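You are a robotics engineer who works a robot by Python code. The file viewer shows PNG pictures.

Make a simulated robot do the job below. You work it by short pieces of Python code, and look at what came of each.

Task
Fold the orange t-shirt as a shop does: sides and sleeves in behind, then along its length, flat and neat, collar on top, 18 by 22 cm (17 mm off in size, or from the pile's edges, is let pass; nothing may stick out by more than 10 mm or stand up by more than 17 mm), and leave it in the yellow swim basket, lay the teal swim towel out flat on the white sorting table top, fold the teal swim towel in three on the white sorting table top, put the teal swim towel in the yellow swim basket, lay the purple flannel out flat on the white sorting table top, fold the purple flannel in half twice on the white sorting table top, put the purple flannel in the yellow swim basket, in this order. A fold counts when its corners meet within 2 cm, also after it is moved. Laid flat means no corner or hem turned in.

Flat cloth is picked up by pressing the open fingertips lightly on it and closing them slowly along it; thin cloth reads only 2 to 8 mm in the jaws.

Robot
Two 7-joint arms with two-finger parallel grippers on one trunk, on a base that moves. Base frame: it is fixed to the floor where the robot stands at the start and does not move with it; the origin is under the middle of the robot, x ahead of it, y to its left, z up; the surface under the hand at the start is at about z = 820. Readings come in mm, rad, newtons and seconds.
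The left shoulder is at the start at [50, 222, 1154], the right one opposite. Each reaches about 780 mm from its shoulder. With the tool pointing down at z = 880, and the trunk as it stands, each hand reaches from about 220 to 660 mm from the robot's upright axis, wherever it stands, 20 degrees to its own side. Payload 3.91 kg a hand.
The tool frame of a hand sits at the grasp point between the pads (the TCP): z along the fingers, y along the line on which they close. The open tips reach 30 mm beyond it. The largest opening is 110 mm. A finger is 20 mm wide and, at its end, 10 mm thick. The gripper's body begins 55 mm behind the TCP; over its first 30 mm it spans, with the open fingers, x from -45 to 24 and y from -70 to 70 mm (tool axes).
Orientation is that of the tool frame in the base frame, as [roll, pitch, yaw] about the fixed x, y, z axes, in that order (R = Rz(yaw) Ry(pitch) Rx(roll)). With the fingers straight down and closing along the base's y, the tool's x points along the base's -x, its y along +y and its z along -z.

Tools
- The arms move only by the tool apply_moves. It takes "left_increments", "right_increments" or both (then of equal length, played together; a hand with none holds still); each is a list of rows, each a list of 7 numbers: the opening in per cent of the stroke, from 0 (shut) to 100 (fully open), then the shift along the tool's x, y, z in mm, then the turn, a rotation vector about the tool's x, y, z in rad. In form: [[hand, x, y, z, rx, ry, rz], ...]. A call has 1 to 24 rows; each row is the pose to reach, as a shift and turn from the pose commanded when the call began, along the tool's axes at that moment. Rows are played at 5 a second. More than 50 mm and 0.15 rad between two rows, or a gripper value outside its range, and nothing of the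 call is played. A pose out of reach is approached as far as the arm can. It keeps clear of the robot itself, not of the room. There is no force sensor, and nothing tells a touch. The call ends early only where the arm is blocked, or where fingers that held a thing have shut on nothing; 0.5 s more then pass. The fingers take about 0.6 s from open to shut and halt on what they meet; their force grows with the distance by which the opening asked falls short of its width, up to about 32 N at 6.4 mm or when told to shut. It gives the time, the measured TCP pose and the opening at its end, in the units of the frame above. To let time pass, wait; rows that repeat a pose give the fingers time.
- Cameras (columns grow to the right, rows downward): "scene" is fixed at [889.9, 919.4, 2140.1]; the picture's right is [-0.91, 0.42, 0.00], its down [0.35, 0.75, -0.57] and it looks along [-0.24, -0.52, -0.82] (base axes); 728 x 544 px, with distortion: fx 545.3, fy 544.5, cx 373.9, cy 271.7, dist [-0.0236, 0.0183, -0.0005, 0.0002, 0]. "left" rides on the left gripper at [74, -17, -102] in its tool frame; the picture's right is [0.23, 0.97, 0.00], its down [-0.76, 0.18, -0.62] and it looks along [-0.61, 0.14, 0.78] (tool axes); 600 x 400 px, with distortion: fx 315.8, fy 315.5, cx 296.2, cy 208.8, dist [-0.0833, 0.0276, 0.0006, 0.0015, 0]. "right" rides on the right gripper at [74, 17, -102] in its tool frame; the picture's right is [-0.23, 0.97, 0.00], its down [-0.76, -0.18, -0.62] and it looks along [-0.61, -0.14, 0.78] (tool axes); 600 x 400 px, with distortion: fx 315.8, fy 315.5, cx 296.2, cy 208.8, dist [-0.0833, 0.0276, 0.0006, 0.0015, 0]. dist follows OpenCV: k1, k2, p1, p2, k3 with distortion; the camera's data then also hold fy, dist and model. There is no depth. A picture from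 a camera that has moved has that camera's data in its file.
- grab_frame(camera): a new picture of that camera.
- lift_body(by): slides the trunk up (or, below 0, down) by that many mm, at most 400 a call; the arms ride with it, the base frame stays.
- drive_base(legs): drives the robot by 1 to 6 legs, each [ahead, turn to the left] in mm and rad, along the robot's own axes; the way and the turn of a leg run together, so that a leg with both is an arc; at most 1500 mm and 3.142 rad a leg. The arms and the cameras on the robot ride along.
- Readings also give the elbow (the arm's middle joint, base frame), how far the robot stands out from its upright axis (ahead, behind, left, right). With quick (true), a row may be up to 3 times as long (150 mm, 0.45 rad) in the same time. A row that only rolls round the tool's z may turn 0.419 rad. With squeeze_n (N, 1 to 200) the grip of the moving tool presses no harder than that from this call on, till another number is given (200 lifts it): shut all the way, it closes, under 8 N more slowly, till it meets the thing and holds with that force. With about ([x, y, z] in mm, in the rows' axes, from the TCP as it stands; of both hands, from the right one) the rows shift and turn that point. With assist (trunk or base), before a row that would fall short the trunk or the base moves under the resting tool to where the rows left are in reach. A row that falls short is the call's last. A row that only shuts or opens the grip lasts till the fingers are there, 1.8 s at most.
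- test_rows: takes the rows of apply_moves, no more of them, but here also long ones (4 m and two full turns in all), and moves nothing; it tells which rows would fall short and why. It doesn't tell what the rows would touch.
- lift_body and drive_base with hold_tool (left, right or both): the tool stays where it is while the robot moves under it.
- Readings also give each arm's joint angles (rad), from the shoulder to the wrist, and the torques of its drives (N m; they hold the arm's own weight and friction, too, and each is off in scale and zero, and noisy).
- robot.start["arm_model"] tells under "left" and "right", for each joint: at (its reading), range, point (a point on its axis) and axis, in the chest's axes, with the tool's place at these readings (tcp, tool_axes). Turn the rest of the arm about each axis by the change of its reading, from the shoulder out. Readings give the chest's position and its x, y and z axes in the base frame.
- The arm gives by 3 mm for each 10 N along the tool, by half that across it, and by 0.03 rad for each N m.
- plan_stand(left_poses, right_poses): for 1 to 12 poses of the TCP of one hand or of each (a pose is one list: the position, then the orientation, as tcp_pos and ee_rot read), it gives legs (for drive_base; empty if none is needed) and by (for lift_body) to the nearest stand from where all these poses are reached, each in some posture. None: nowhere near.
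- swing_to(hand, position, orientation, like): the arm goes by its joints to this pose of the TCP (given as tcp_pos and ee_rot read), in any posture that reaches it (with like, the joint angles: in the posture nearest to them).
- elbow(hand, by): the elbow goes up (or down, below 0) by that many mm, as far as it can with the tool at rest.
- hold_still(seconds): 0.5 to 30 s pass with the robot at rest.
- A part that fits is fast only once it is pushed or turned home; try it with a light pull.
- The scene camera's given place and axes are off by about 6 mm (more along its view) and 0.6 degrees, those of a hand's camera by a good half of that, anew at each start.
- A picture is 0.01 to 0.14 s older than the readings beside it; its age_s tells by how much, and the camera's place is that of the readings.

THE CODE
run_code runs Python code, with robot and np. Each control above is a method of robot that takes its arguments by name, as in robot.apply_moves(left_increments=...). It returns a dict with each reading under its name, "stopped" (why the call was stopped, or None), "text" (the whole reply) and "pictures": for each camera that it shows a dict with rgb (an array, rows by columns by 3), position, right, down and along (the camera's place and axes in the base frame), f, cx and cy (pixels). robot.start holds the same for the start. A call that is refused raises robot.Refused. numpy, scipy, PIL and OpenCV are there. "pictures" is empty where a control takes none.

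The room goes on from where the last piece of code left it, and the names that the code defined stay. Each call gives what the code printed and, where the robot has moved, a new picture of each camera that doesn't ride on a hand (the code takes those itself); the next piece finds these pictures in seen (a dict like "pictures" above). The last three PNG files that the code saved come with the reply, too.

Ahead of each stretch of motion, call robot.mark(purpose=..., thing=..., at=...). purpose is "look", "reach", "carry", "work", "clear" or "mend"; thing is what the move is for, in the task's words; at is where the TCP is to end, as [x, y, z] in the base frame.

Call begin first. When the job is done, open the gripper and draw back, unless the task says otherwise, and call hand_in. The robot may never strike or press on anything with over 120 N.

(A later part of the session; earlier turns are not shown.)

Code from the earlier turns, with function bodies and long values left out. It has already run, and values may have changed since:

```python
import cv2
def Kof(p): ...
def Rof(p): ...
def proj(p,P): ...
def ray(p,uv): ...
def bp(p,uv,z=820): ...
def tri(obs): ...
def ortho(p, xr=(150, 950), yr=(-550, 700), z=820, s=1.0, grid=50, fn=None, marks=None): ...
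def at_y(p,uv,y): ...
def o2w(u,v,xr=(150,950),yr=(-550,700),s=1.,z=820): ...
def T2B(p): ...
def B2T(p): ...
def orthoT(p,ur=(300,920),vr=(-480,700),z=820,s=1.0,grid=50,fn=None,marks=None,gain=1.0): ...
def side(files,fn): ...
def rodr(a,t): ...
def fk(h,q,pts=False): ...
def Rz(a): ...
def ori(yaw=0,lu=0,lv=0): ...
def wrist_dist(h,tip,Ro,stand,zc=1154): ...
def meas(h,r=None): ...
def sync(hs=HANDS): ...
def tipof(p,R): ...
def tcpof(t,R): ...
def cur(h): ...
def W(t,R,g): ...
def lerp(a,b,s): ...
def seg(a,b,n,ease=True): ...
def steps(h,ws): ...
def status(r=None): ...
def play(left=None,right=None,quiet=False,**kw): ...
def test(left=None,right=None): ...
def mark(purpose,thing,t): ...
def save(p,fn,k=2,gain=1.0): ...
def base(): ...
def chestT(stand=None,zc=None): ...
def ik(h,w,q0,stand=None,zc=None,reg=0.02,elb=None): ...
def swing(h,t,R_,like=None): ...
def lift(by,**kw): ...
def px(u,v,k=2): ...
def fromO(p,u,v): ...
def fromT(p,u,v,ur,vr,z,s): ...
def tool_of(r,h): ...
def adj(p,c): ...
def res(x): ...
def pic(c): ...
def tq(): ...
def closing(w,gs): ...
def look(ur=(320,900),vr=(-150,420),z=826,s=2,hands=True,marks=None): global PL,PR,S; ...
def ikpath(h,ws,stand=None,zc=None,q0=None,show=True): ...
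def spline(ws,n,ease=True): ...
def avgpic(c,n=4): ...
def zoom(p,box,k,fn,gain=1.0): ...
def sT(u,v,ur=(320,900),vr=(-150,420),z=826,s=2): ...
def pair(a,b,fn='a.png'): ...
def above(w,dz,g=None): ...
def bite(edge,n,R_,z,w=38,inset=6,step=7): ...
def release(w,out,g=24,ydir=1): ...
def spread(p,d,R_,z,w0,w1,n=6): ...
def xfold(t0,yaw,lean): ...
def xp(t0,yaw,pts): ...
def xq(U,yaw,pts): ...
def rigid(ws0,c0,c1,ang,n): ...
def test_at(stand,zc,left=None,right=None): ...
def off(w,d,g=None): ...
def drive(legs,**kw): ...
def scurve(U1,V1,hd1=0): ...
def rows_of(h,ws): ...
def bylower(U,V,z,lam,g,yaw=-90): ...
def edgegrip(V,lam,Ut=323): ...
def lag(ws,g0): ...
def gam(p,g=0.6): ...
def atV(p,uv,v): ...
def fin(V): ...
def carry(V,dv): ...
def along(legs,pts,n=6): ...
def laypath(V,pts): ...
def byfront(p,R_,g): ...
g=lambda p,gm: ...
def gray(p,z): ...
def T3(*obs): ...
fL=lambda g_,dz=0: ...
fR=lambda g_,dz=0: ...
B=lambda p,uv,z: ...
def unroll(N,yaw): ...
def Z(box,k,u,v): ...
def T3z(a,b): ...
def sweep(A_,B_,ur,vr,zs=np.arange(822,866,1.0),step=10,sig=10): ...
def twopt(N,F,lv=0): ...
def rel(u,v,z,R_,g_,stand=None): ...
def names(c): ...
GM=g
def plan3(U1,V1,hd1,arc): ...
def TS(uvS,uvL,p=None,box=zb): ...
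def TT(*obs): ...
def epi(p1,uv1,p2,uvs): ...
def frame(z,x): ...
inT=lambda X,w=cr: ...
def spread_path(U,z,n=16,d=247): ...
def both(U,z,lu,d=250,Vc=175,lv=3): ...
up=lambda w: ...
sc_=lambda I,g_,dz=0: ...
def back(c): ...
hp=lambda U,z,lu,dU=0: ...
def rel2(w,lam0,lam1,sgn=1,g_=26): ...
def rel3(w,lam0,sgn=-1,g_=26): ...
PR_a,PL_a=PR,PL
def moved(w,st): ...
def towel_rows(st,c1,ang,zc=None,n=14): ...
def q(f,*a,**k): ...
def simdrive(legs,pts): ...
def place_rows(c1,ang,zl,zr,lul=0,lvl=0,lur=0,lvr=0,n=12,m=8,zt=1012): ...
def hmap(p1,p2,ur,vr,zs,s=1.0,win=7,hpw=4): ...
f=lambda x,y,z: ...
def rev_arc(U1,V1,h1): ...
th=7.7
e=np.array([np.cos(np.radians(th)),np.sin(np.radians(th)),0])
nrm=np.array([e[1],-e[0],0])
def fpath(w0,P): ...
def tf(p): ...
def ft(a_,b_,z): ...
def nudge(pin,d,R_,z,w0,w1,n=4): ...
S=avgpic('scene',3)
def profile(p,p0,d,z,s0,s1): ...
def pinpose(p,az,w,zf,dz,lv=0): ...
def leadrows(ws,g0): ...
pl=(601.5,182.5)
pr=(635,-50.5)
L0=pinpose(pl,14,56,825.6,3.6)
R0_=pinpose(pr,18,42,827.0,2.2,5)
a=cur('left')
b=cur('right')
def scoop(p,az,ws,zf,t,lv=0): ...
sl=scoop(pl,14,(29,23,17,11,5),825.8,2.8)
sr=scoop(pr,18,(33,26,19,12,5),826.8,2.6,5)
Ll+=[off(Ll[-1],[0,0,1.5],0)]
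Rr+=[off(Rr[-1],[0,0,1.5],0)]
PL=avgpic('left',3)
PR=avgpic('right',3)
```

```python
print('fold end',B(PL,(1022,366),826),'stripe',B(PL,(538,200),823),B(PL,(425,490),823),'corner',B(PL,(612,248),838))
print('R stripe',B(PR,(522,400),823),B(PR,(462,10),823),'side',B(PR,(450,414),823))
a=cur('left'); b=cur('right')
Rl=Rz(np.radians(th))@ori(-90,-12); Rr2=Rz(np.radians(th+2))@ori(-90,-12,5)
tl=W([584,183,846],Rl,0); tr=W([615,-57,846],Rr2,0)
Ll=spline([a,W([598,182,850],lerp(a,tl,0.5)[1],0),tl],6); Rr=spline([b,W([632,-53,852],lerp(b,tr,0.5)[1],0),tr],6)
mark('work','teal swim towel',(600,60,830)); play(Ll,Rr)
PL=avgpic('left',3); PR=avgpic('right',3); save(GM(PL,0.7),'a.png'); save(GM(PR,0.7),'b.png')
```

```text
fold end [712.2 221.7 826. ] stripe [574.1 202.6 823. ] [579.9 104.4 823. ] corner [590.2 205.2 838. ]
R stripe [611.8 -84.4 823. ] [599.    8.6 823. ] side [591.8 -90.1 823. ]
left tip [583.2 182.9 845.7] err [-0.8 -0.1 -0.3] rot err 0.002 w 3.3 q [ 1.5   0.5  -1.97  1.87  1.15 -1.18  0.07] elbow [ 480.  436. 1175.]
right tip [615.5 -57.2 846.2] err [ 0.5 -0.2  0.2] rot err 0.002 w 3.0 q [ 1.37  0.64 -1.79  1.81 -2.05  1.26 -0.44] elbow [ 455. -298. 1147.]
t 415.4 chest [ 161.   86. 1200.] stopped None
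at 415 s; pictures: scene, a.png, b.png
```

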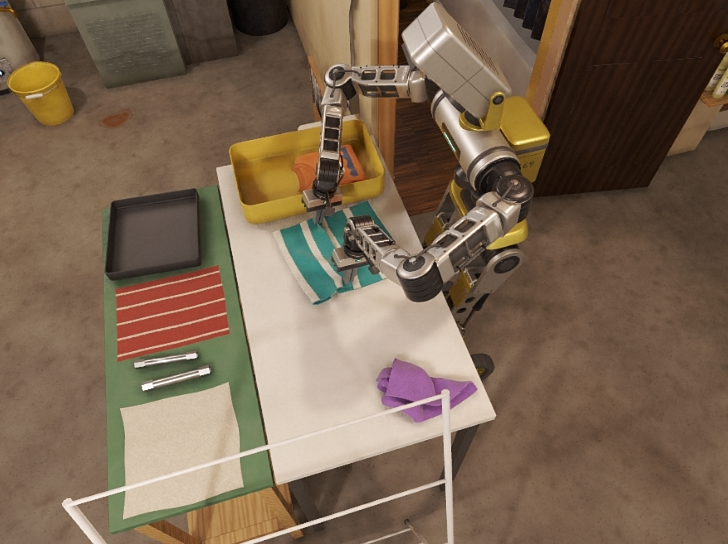

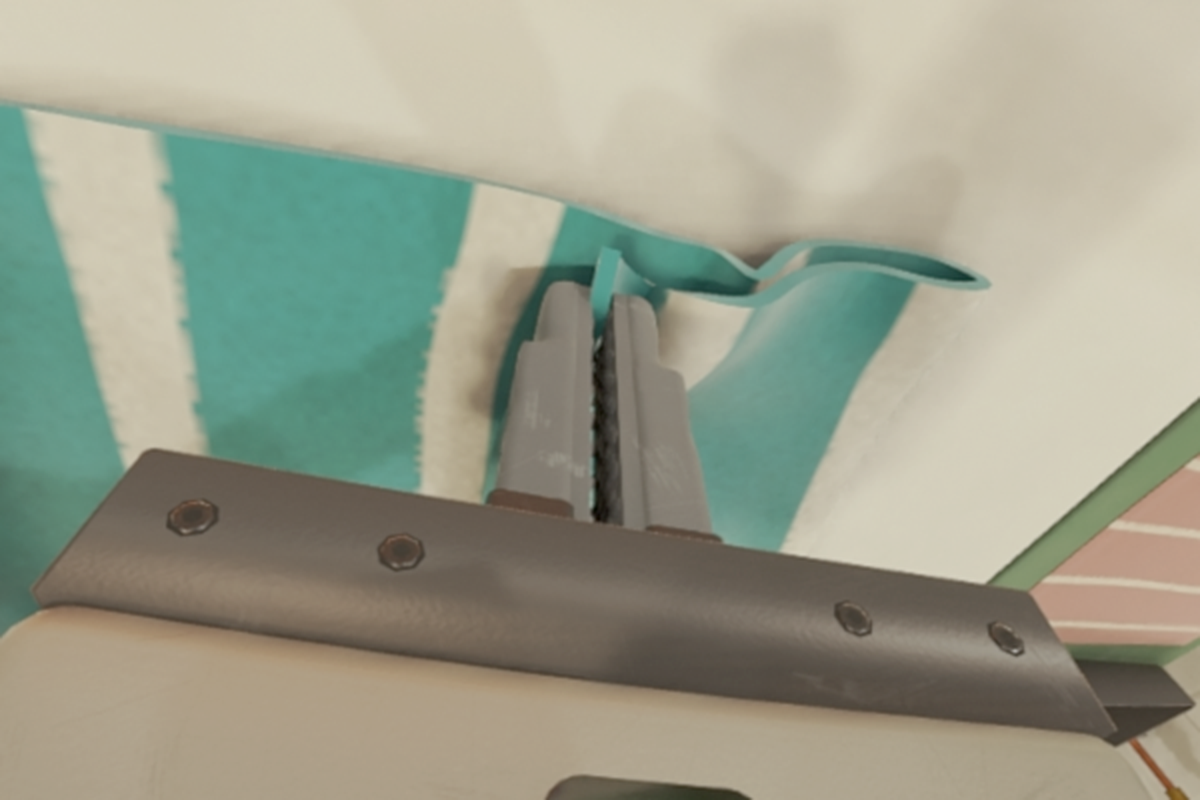

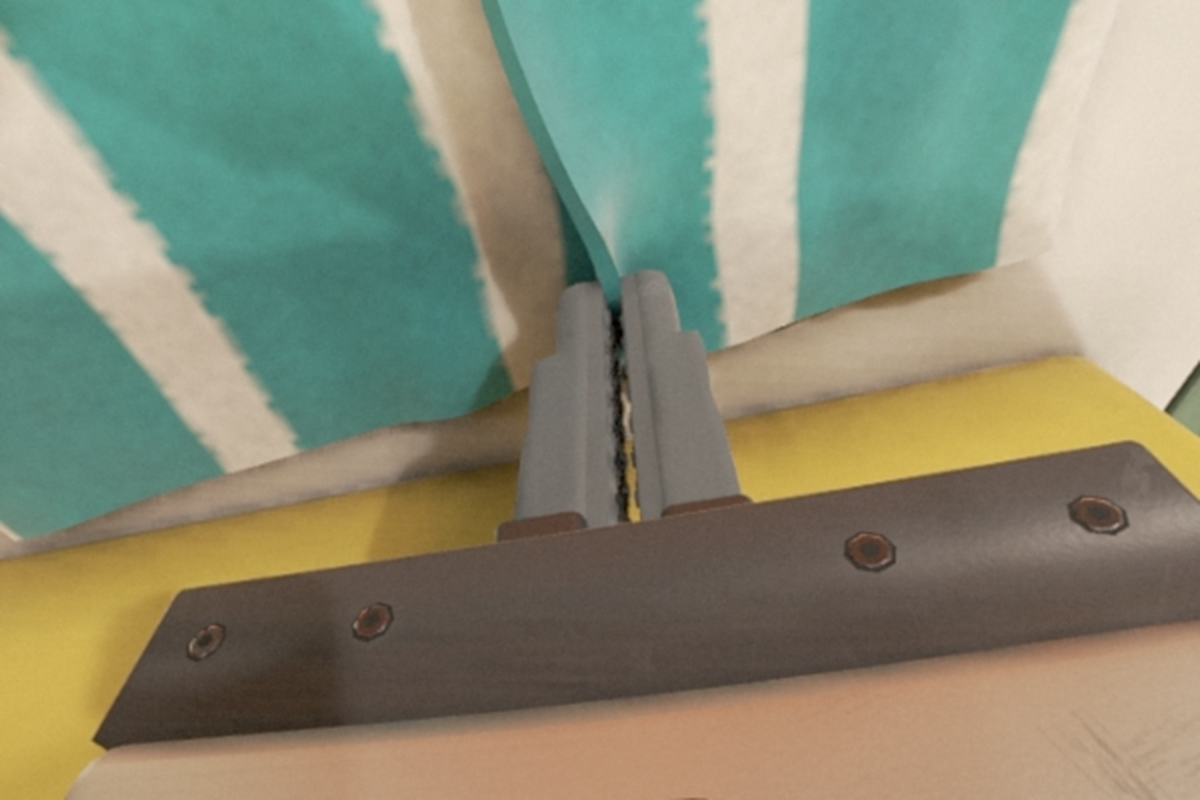

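```python
print('R flap stripe1',B(PR,(722,330),838),B(PR,(797,315),836),' stripe2',B(PR,(997,262),830),'fold',B(PR,(1055,248),826))
print('R flap @ mid',B(PR,(703,20),838),B(PR,(808,10),836),B(PR,(1066,20),831),B(PR,(1115,10),827))
print('R bottom stripe4',B(PR,(513,385),823),B(PR,(380,10),823),B(PR,(566,260),823),'side',B(PR,(300,450),823),B(PR,(228,472),823))
print('L stripe2',B(PL,(915,287),831),'fold',B(PL,(990,283),826),'bottom stripe4',B(PL,(566,205),823),B(PL,(474,183),823),B(PL,(487,490),823),B(PL,(420,490),823))
print('L corner',B(PL,(610,250),852))
orthoT(PL,ur=(520,740),vr=(80,260),z=828,s=4,grid=20,fn='a.png'); orthoT(PR,ur=(540,780),vr=(-130,30),z=828,s=4,grid=20,fn='b.png')
S=avgpic('scene',4); orthoT(S,ur=(380,800),vr=(-130,260),z=826,s=2.5,fn='c.png')
```

```text
R flap stripe1 [646.8 -73.2 838. ] [670.  -74.1 836. ]  stripe2 [740.  -71.6 830. ] fold [765.9 -72.7 826. ]
R flap @ mid [637.    1.1 838. ] [660.4   1.  836. ] [731.4  -6.  831. ] [749.3  -5.7 827. ]
R bottom stripe4 [589.8 -90.3 823. ] [576.5   6.5 823. ] [608.6 -53.4 823. ] side [525.3 -99.1 823. ] [ 503.2 -102.1  823. ]
L stripe2 [680.7 212.  831. ] fold [713.  219.6 826. ] bottom stripe4 [573.1 202.4 823. ] [549.9 201.5 823. ] [580.4  99.4 823. ] [558.1  95.9 823. ]
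L corner [576.9 205.4 852. ]
at 415 s; pictures: a.png, b.png, c.png
```

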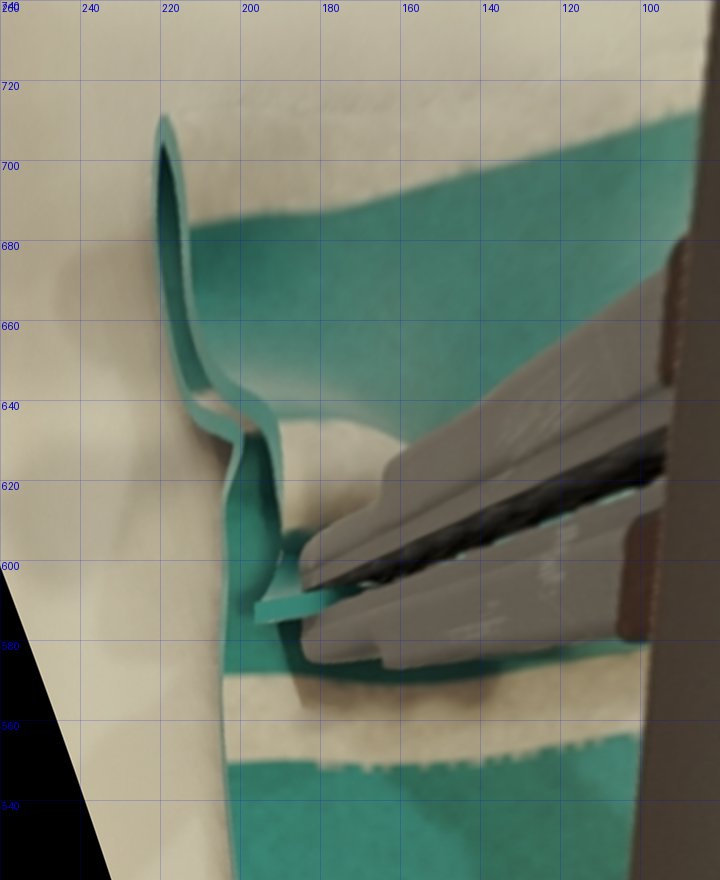

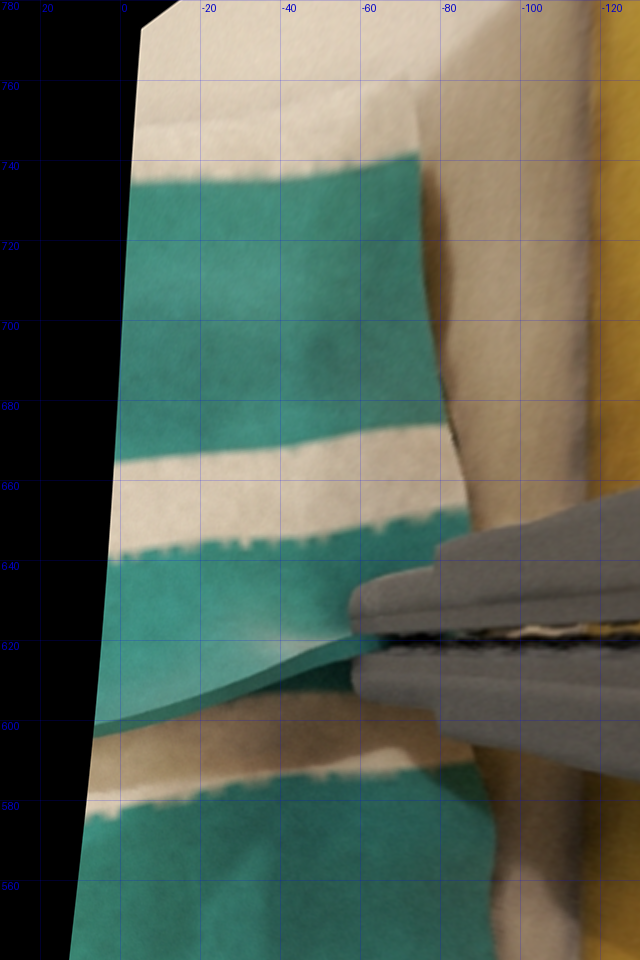

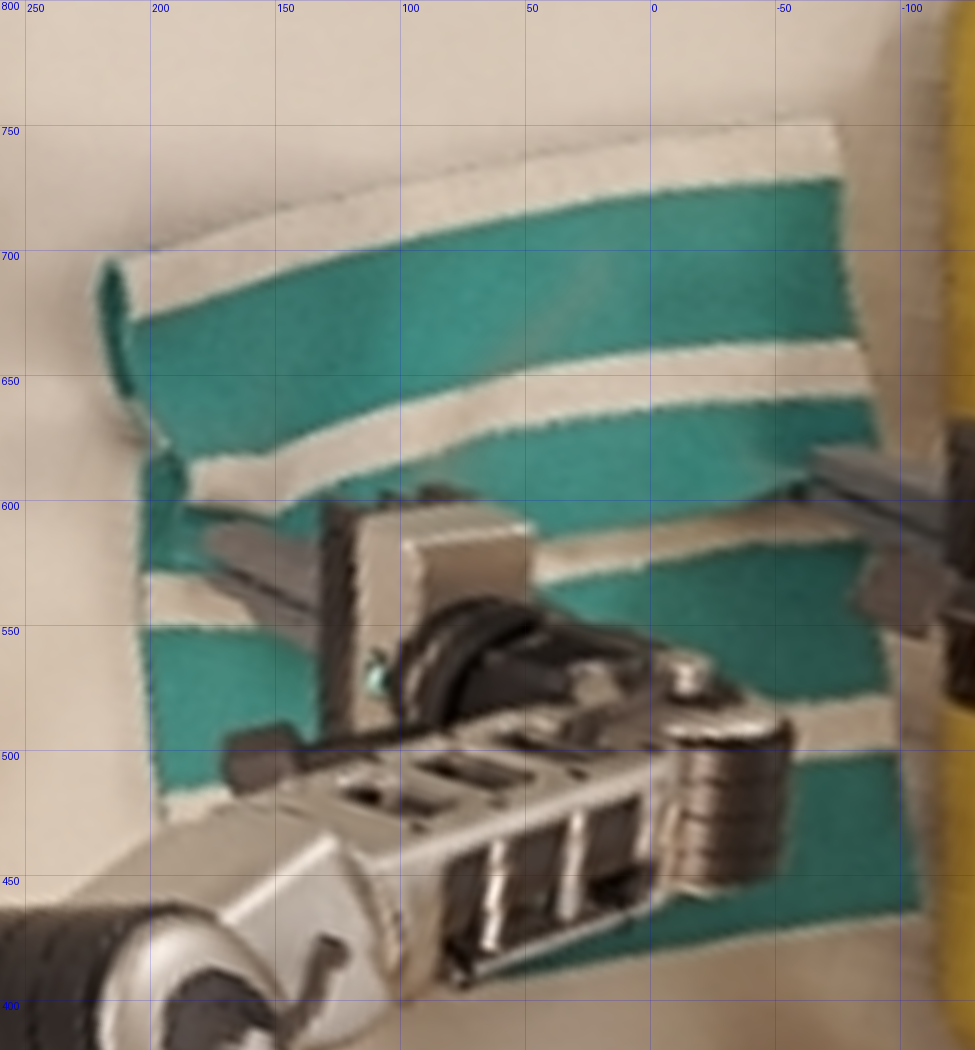

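```python
a=cur('left'); b=cur('right')
Rl=Rz(np.radians(th))@ori(-90,-24); Rr2=Rz(np.radians(th))@ori(-90,-24,5)
tl=W([587,183,835],Rl,0); tr=W([611,-60,835],Rr2,0)
def letgo(w): 
    t,R_,_=w
    return [W(t+[0,0,1.5],R_,14),W(t-5*e+[0,0,4],R_,20),W(t-18*e+[0,0,7],R_,22),W(t-34*e+[0,0,14],R_,26),W(t-46*e+[0,0,30],R_,32),W(t-52*e+[0,0,52],R_,38)]
Ll=seg(a,tl,3)+letgo(tl); Rr=seg(b,tr,3)+letgo(tr)
mark('clear','teal swim towel',(550,55,885)); play(Ll,Rr)
PL=avgpic('left',3); PR=avgpic('right',3); S=avgpic('scene',3)
orthoT(PL,ur=(500,740),vr=(80,260),z=827,s=4,grid=20,fn='a.png'); orthoT(PR,ur=(540,780),vr=(-130,30),z=827,s=4,grid=20,fn='b.png'); orthoT(S,ur=(380,800),vr=(-130,260),z=826,s=2.5,fn='c.png')
```

```text
left tip [534.5 176.2 886.8] err [-1.   0.2 -0.2] rot err 0.006 w 38.5 q [ 1.55  0.5  -1.99  2.22  0.88 -1.4   0.44] elbow [ 481.  434. 1186.]
right tip [559.5 -67.8 887.4] err [ 0.1 -0.8  0.4] rot err 0.005 w 37.7 q [ 1.4   0.81 -1.83  2.24 -2.35  1.37 -0.13] elbow [ 426. -338. 1156.]
t 417.6 chest [ 161.   86. 1199.] stopped None
at 418 s; pictures: scene, a.png, b.png, c.png
```

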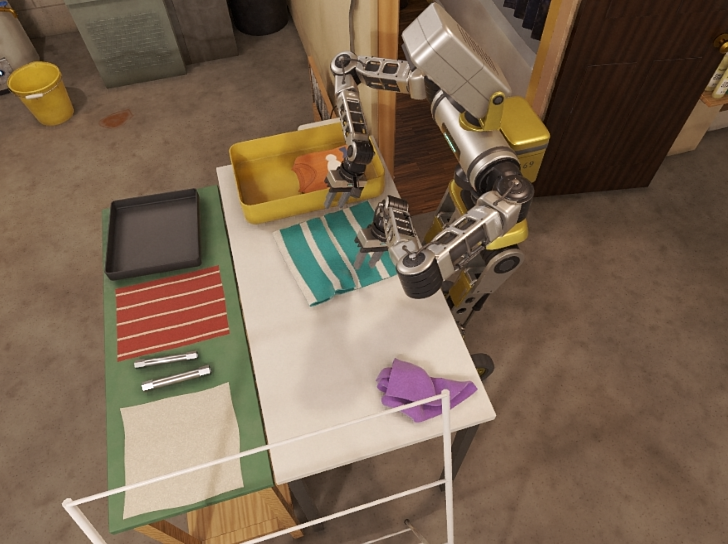

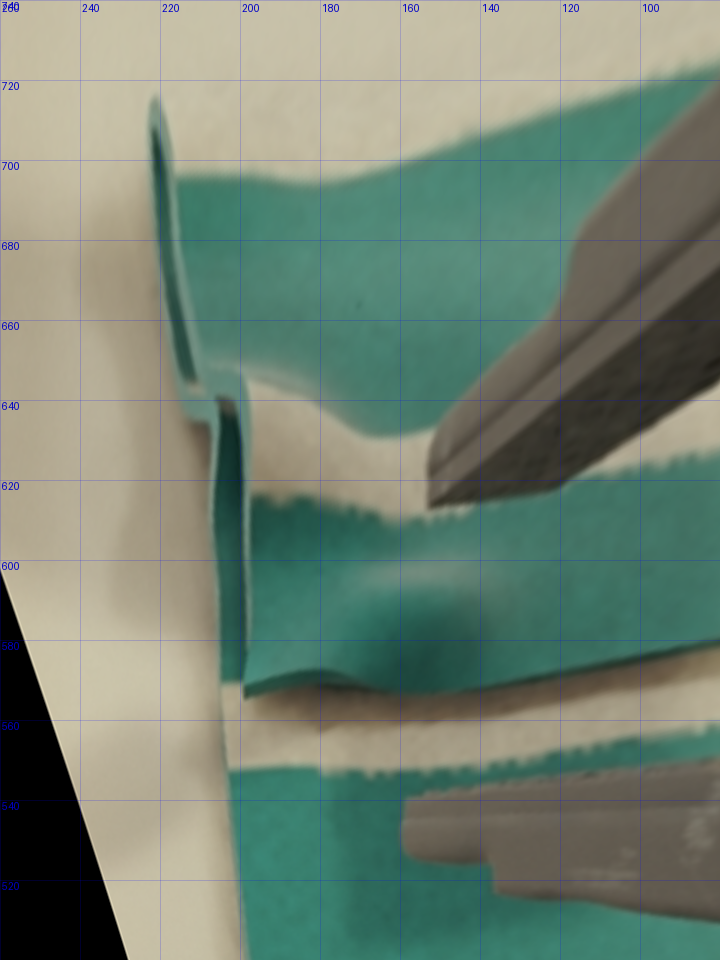

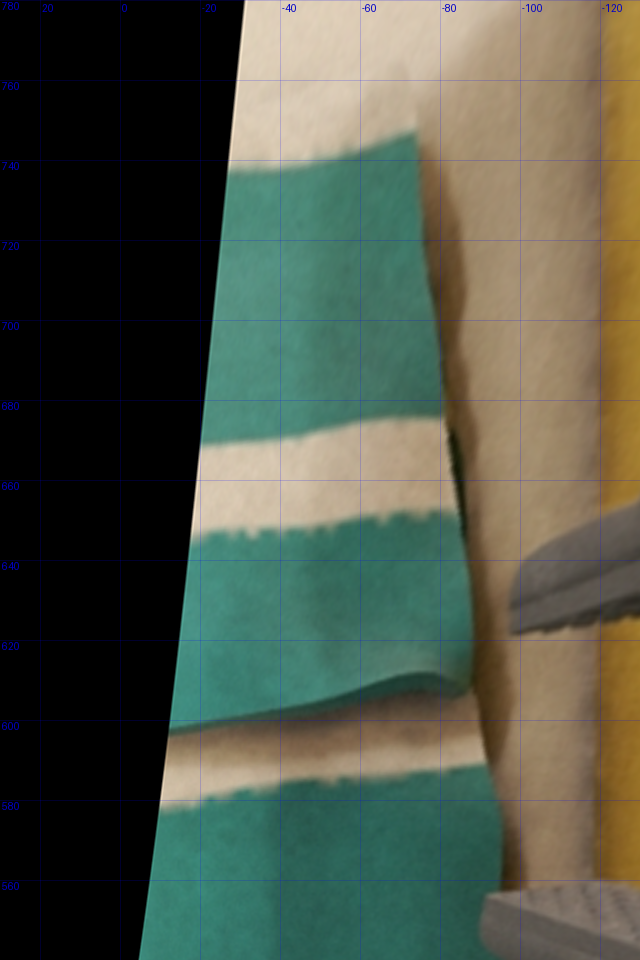

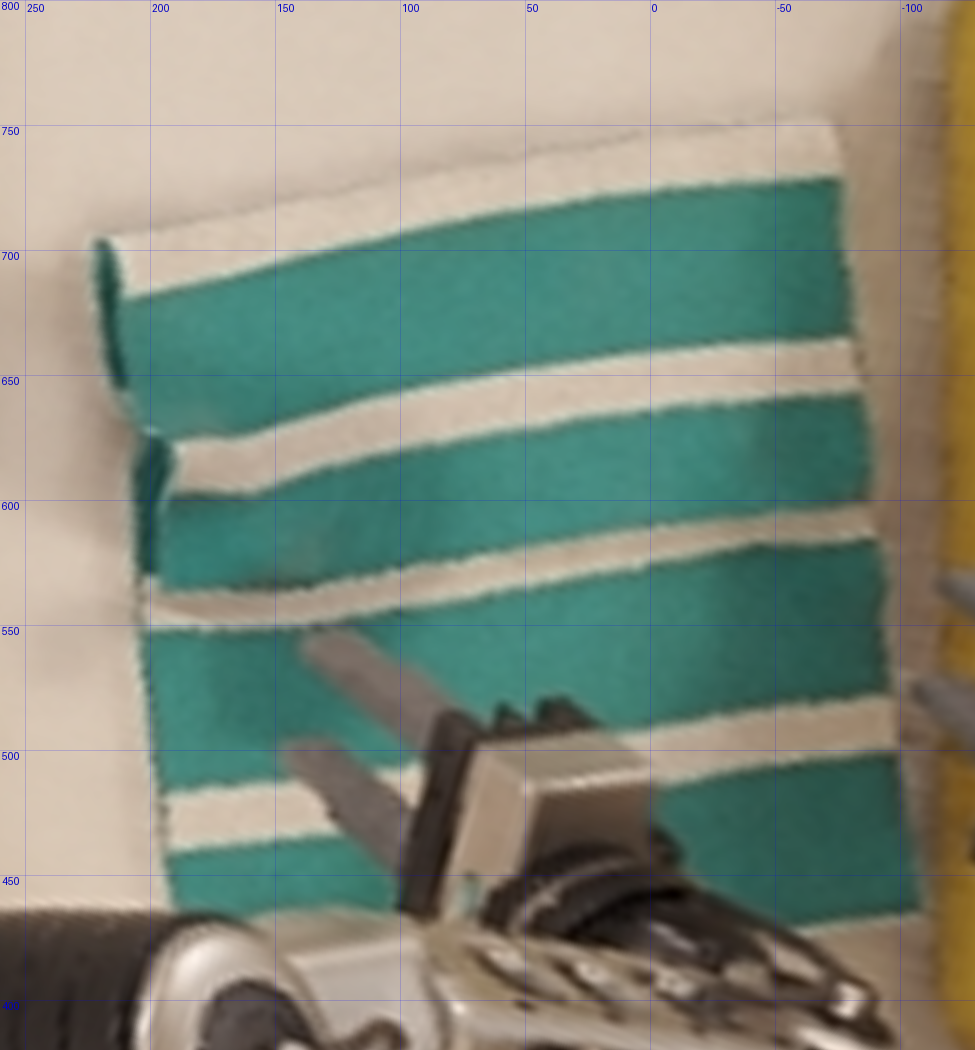

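```python
a=cur('left'); b=cur('right')
RbL=Rz(np.radians(th))@ori(-90); RbR=Rz(np.radians(th))@ori(-90,0,10)
tl=W([424,164,858],RbL,38); tr=W([457,-78,860],RbR,38)
Ll=spline([a,W([470,170,888],lerp(a,tl,0.6)[1],38),tl],7); Rr=spline([b,W([500,-72,890],lerp(b,tr,0.6)[1],38),tr],7)
r=test(Ll+[above(tl,-37)],Rr+[above(tr,-37)])
if 'every row' in r['text']:
    mark('reach','teal swim towel',(440,43,823)); play(Ll,Rr)
    PL=avgpic('left',3); PR=avgpic('right',3)
    orthoT(PL,ur=(350,510),vr=(80,240),z=823,s=4,grid=20,fn='a.png'); orthoT(PR,ur=(380,540),vr=(-150,10),z=823,s=4,grid=20,fn='b.png')
```

```text
every row is in reach
left tip [423.5 164.1 857.8] err [-0.5  0.1 -0.2] rot err 0.003 w 38.5 q [ 1.44  0.51 -1.95  2.27  1.2  -1.32  0.39] elbow [ 477.  436. 1157.]
right tip [457.4 -78.  860. ] err [ 0.4  0.  -0. ] rot err 0.008 w 37.7 q [ 1.37  0.73 -1.86  2.26 -1.98  1.53 -0.11] elbow [ 440. -320. 1146.]
t 419.3 chest [ 161.   86. 1198.] stopped None
at 419 s; pictures: scene, a.png, b.png
```

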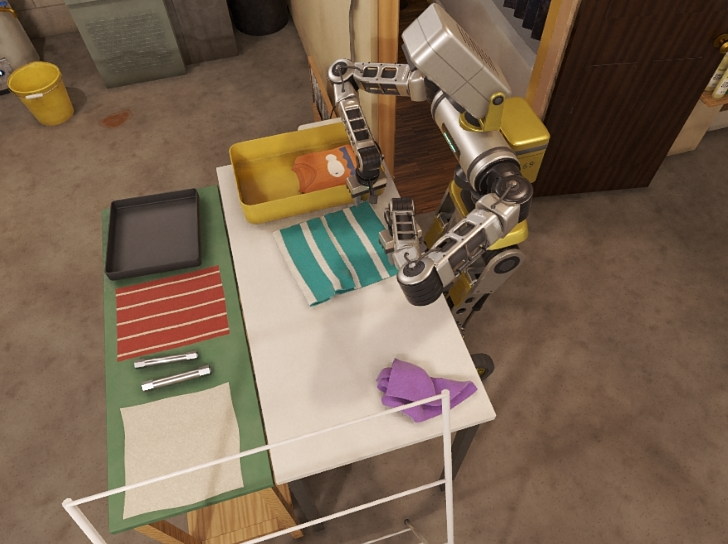

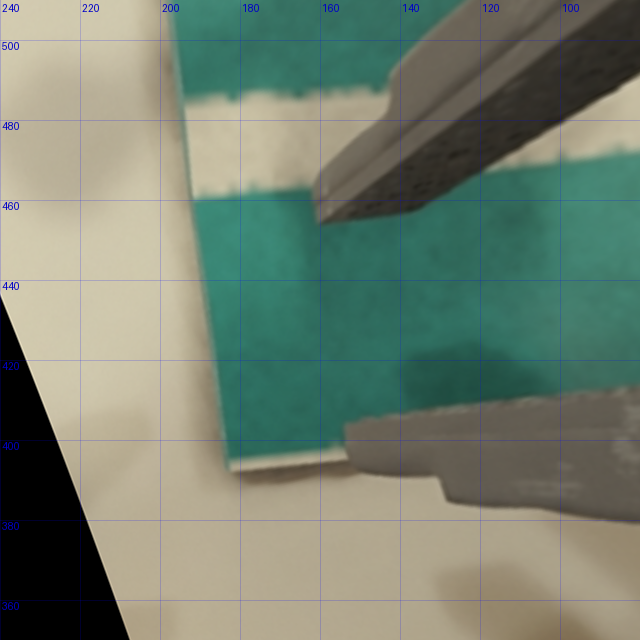

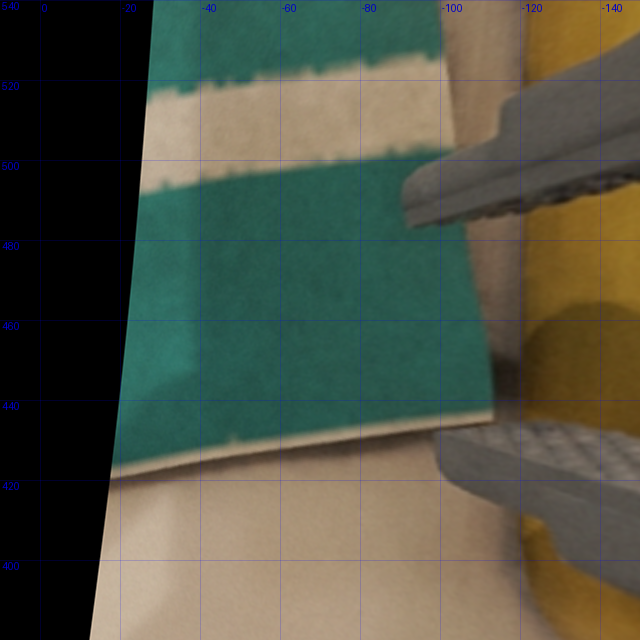

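```python
pl=(419.5,164.5); pr=(455,-78)
L0=pinpose(pl,th,36,821.6,2.1); R0_=pinpose(pr,th,36,822.8,2.1,8)
a=cur('left'); b=cur('right')
sl=[pinpose(pl,th,w,z,d) for w,z,d in ((30,821.6,2.0),(24,821.6,1.9),(18,821.4,1.5),(12,821.2,1.0),(5,821.2,0.6))]
sr=[pinpose(pr,th,w,z+1.2,d,8) for w,z,d in ((30,821.6,2.0),(24,821.6,1.9),(18,821.4,1.5),(12,821.2,1.0),(5,821.2,0.6))]
Ll=spline([a,above(L0,12),L0],5)+leadrows(sl,36); Rr=spline([b,above(R0_,12),R0_],5)+leadrows(sr,36)
Ll[-1]=off(Ll[-1],[0,0,0.5],0); Rr[-1]=off(Rr[-1],[0,0,0.5],0)
Ll+=[off(Ll[-1],[0,0,1.5],0)]; Rr+=[off(Rr[-1],[0,0,1.5],0)]
play(Ll,Rr)
PL=avgpic('left',3); PR=avgpic('right',3); save(GM(PL,0.7),'a.png'); save(GM(PR,0.7),'b.png')
```

```text
left tip [415.8 163.5 824.6] err [-1.2 -0.6  1.7] rot err 0.004 w 7.4 q [ 1.38  0.47 -2.03  2.24  1.04 -1.29  0.46] elbow [ 478.  426. 1138.]
right tip [452.8 -78.  825.1] err [0.3 0.4 1. ] rot err 0.005 w 4.1 q [ 1.28  0.75 -1.91  2.24 -2.14  1.44 -0.1 ] elbow [ 430. -325. 1128.]
t 426.9 chest [ 160.   86. 1200.] stopped None
at 427 s; pictures: scene, a.png, b.png
```

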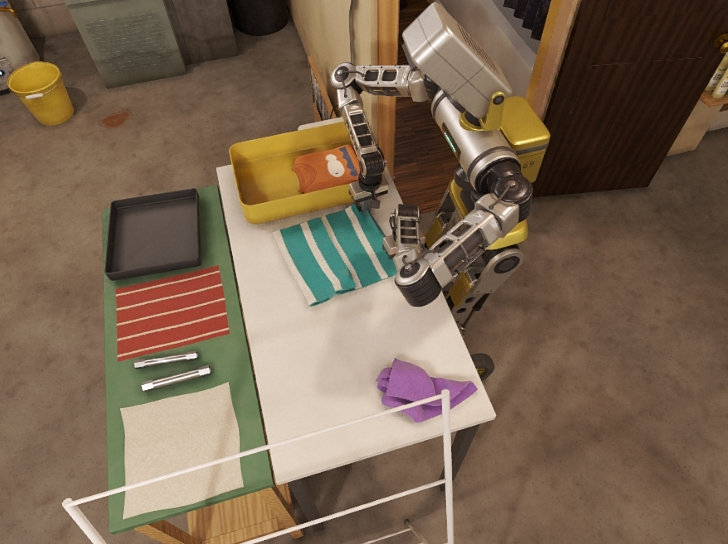

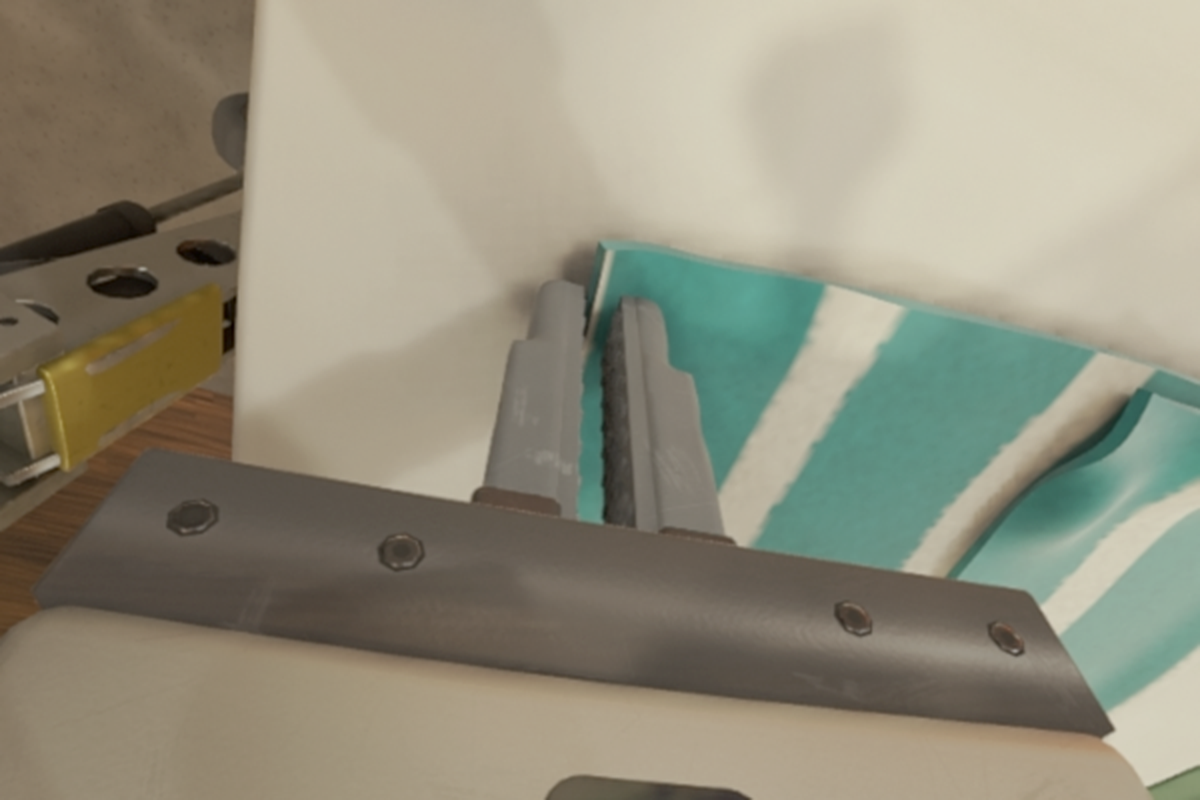

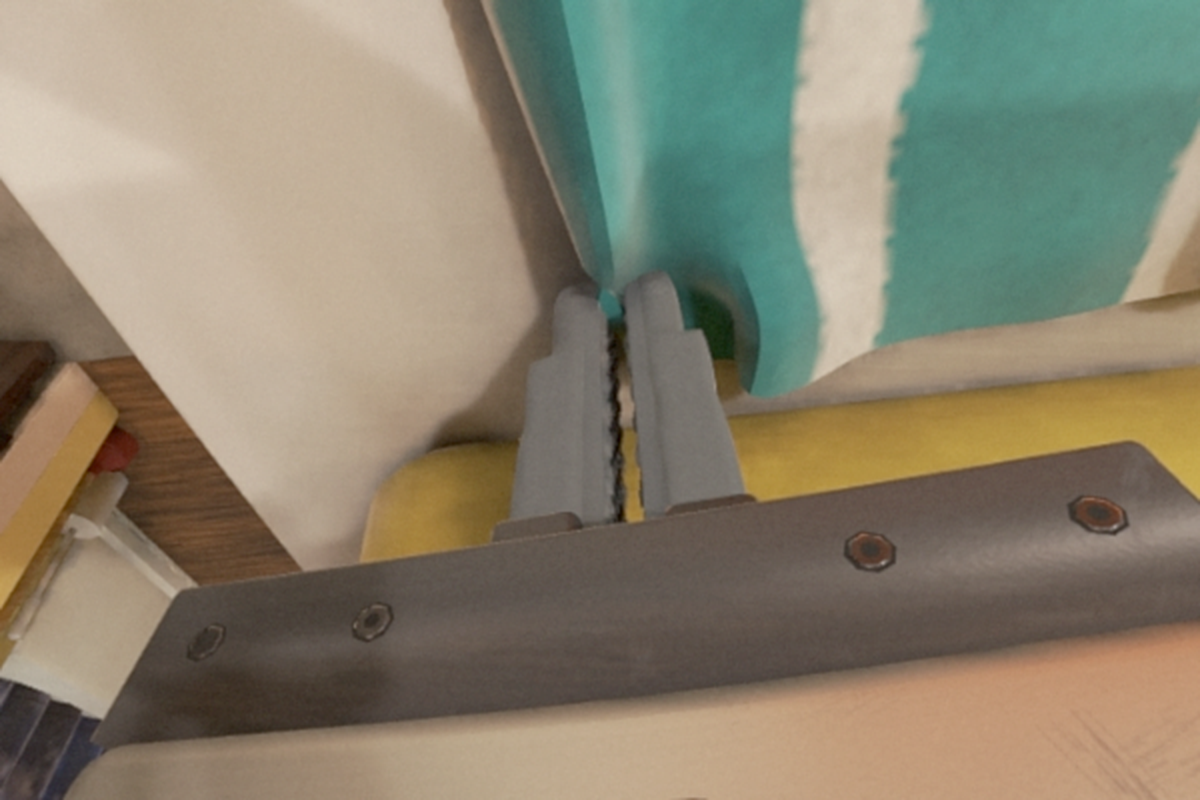

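```python
c=B(PL,(600,243),826); h2=B(PL,(588,340),826); print(c,h2)
edge=np.array([412.0,165.0])
land,rows=bite(edge,(-e[0],-e[1]),RbL,821,w=38,inset=7,step=7)
a=cur('left')
ap=[off(a,[-2,0,1.5],0),off(a,[-3,0,4],16),W(a[0]+[3,0,15],RbL,28),above(land,17,38),above(land,8),above(land,2),land]
mark('mend','teal swim towel',land[0]); play(ap+rows)
PL=avgpic('left',3); save(GM(PL,0.7),'a.png')
```

```text
[409.3 184.7 826. ] [415.7 160.1 826. ]
left tip [453.3 170.1 823.8] err [-2.3 -0.8  2.3] rot err 0.004 w 7.4 q [ 1.4   0.52 -1.99  2.12  1.16 -1.23  0.27] elbow [ 473.  439. 1147.]
right tip [452.8 -78.2 825. ] err [0.3 0.1 0.9] rot err 0.004 w 4.1 q [ 1.28  0.75 -1.91  2.24 -2.14  1.44 -0.1 ] elbow [ 430. -325. 1128.]
t 434.5 chest [ 160.   86. 1200.] stopped None
at 435 s; pictures: scene, a.png
```

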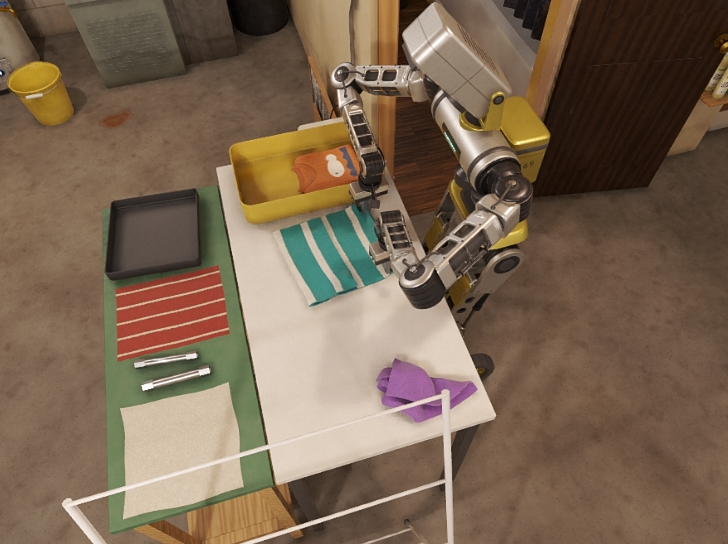

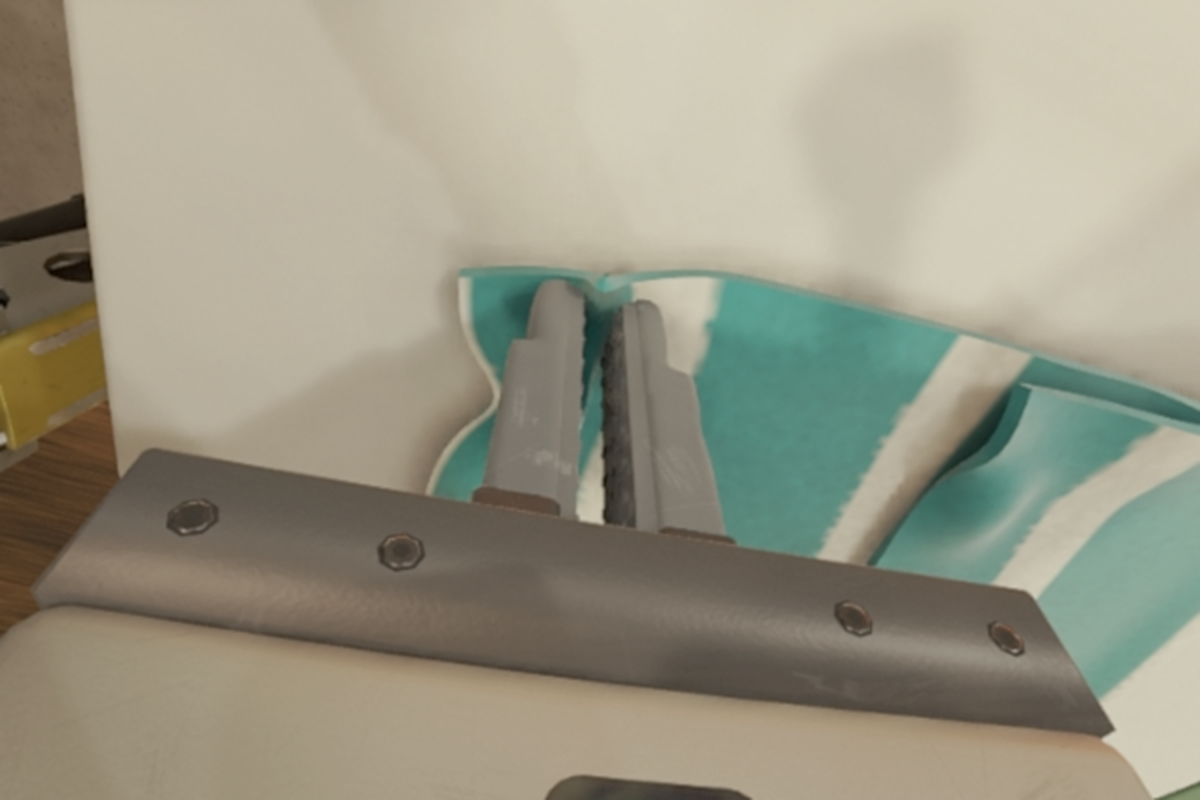

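```python
a=cur('left'); b=cur('right')
tl=W([436,212,840],ori(-90,-8),0); tr=W([404,-32,840],ori(-90,-8,3),0)
Ll=spline([a,W([449,176,836],lerp(a,tl,0.25)[1],0),tl],7); Rr=spline([b,W([444,-71,837],lerp(b,tr,0.25)[1],0),tr],7)
print([round(np.linalg.norm(x[0]-y[0])) for x,y in zip(Ll,Rr)]); r=test(Ll,Rr)
if 'every row' in r['text']:
    mark('work','teal swim towel',(170,90,840)); play(Ll,Rr)
    look(ur=(330,800),vr=(-130,300),z=826,s=2)
```

```text
[248, 246, 244, 244, 244, 245, 246]
every row is in reach
left tip [435.3 211.8 840. ] err [-0.7 -0.2 -0. ] rot err 0.004 w 4.1 q [ 1.46  0.66 -2.1   2.37  0.92 -1.27  0.29] elbow [ 454.  477. 1162.]
right tip [404.3 -32.  839.4] err [ 0.3 -0.  -0.6] rot err 0.005 w 4.1 q [ 1.19  0.64 -1.89  2.42 -2.3   1.56  0.3 ] elbow [ 441. -297. 1099.]
t 436.4 chest [ 161.   86. 1199.] stopped None
at 436 s; pictures: scene, b.png, c.png, a.png
```

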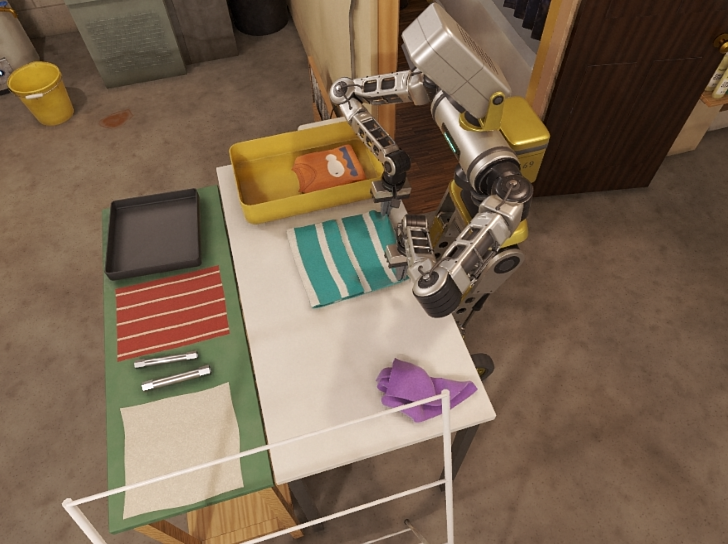

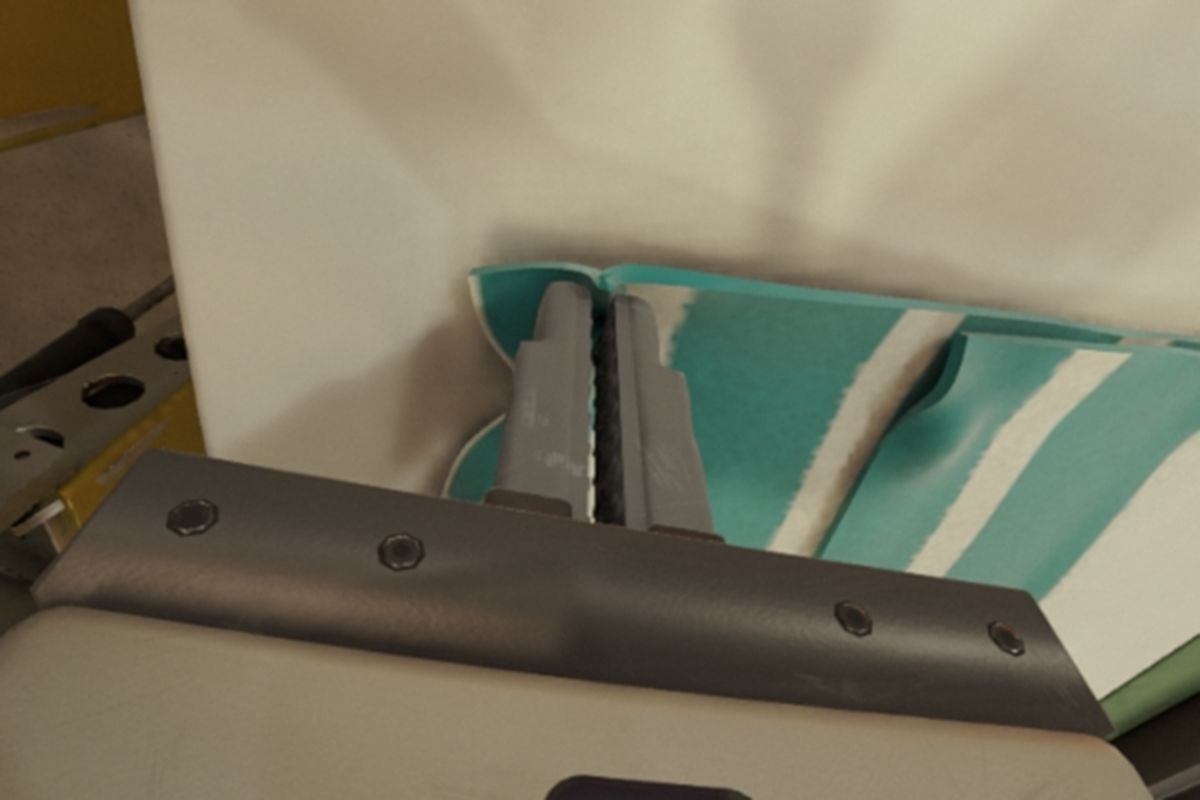

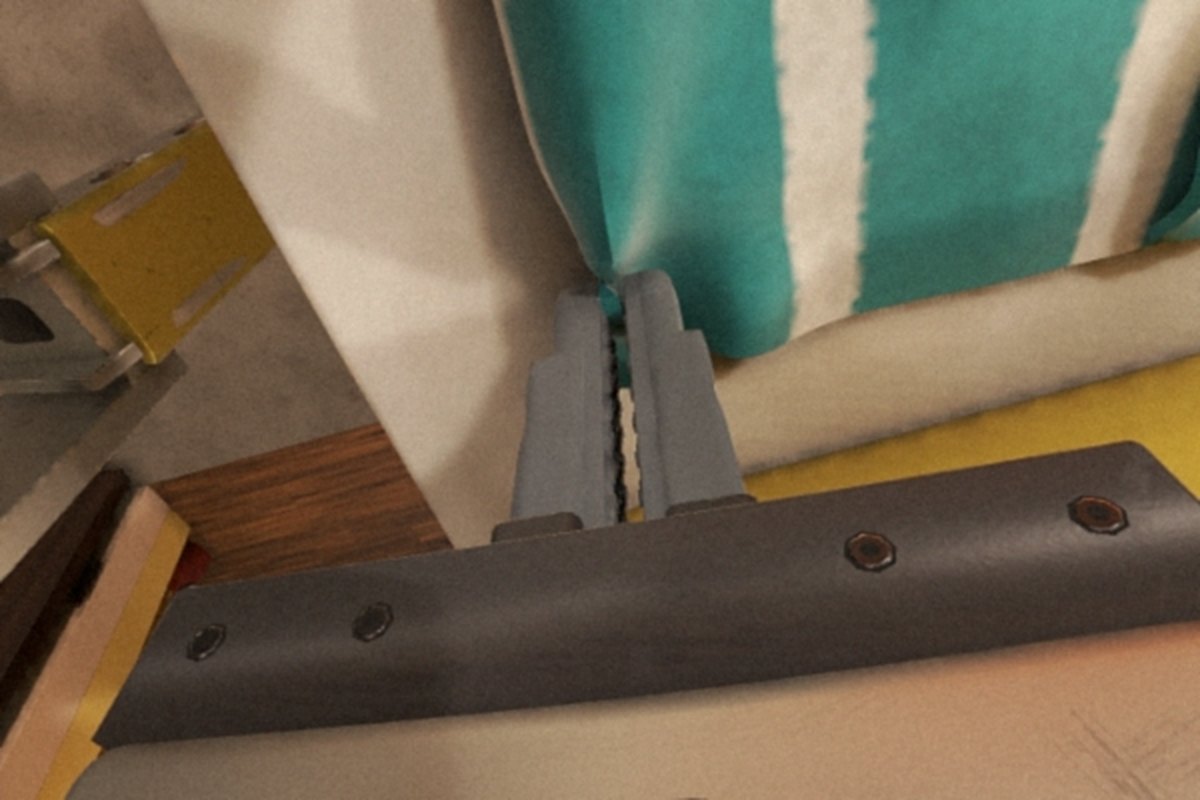

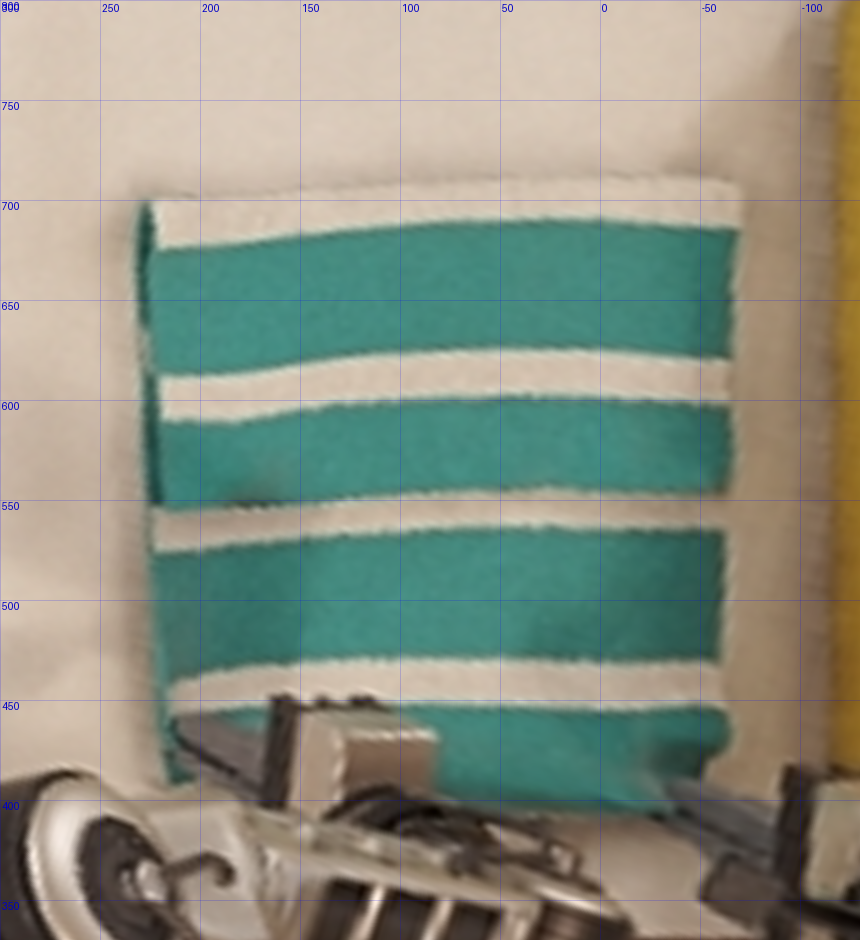

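```python
S=avgpic('scene',8); PL=avgpic('left',6); PR=avgpic('right',6)
for z in (827,830,833): print(z,'L corner',B(PL,(963,335),z),'R corner',B(PR,(1152,230),z))
print('L stripe4',B(PL,(968,317),823.3),B(PL,(905,309),823.3),'R stripe4',B(PR,(1072,265),823.3),B(PR,(1143,245),823.3))
zoom(GM(PL,0.7),(420,130,600,230),6,'a.png'); zoom(GM(PR,0.7),(500,60,600,160),8,'b.png'); orthoT(S,ur=(480,730),vr=(-90,250),z=826,s=3,grid=20,fn='c.png')
```

```text
827 L corner [552.4 219.  827. ] R corner [560.8 -59.6 827. ]
830 L corner [549.2 220.4 830. ] R corner [557.3 -57.3 830. ]
833 L corner [546.  221.9 833. ] R corner [553.8 -55.  833. ]
L stripe4 [553.8 223.4 823.3] [530.7 222.3 823.3] R stripe4 [541.3 -67.4 823.3] [564.1 -67.1 823.3]
at 436 s; pictures: a.png, b.png, c.png
```

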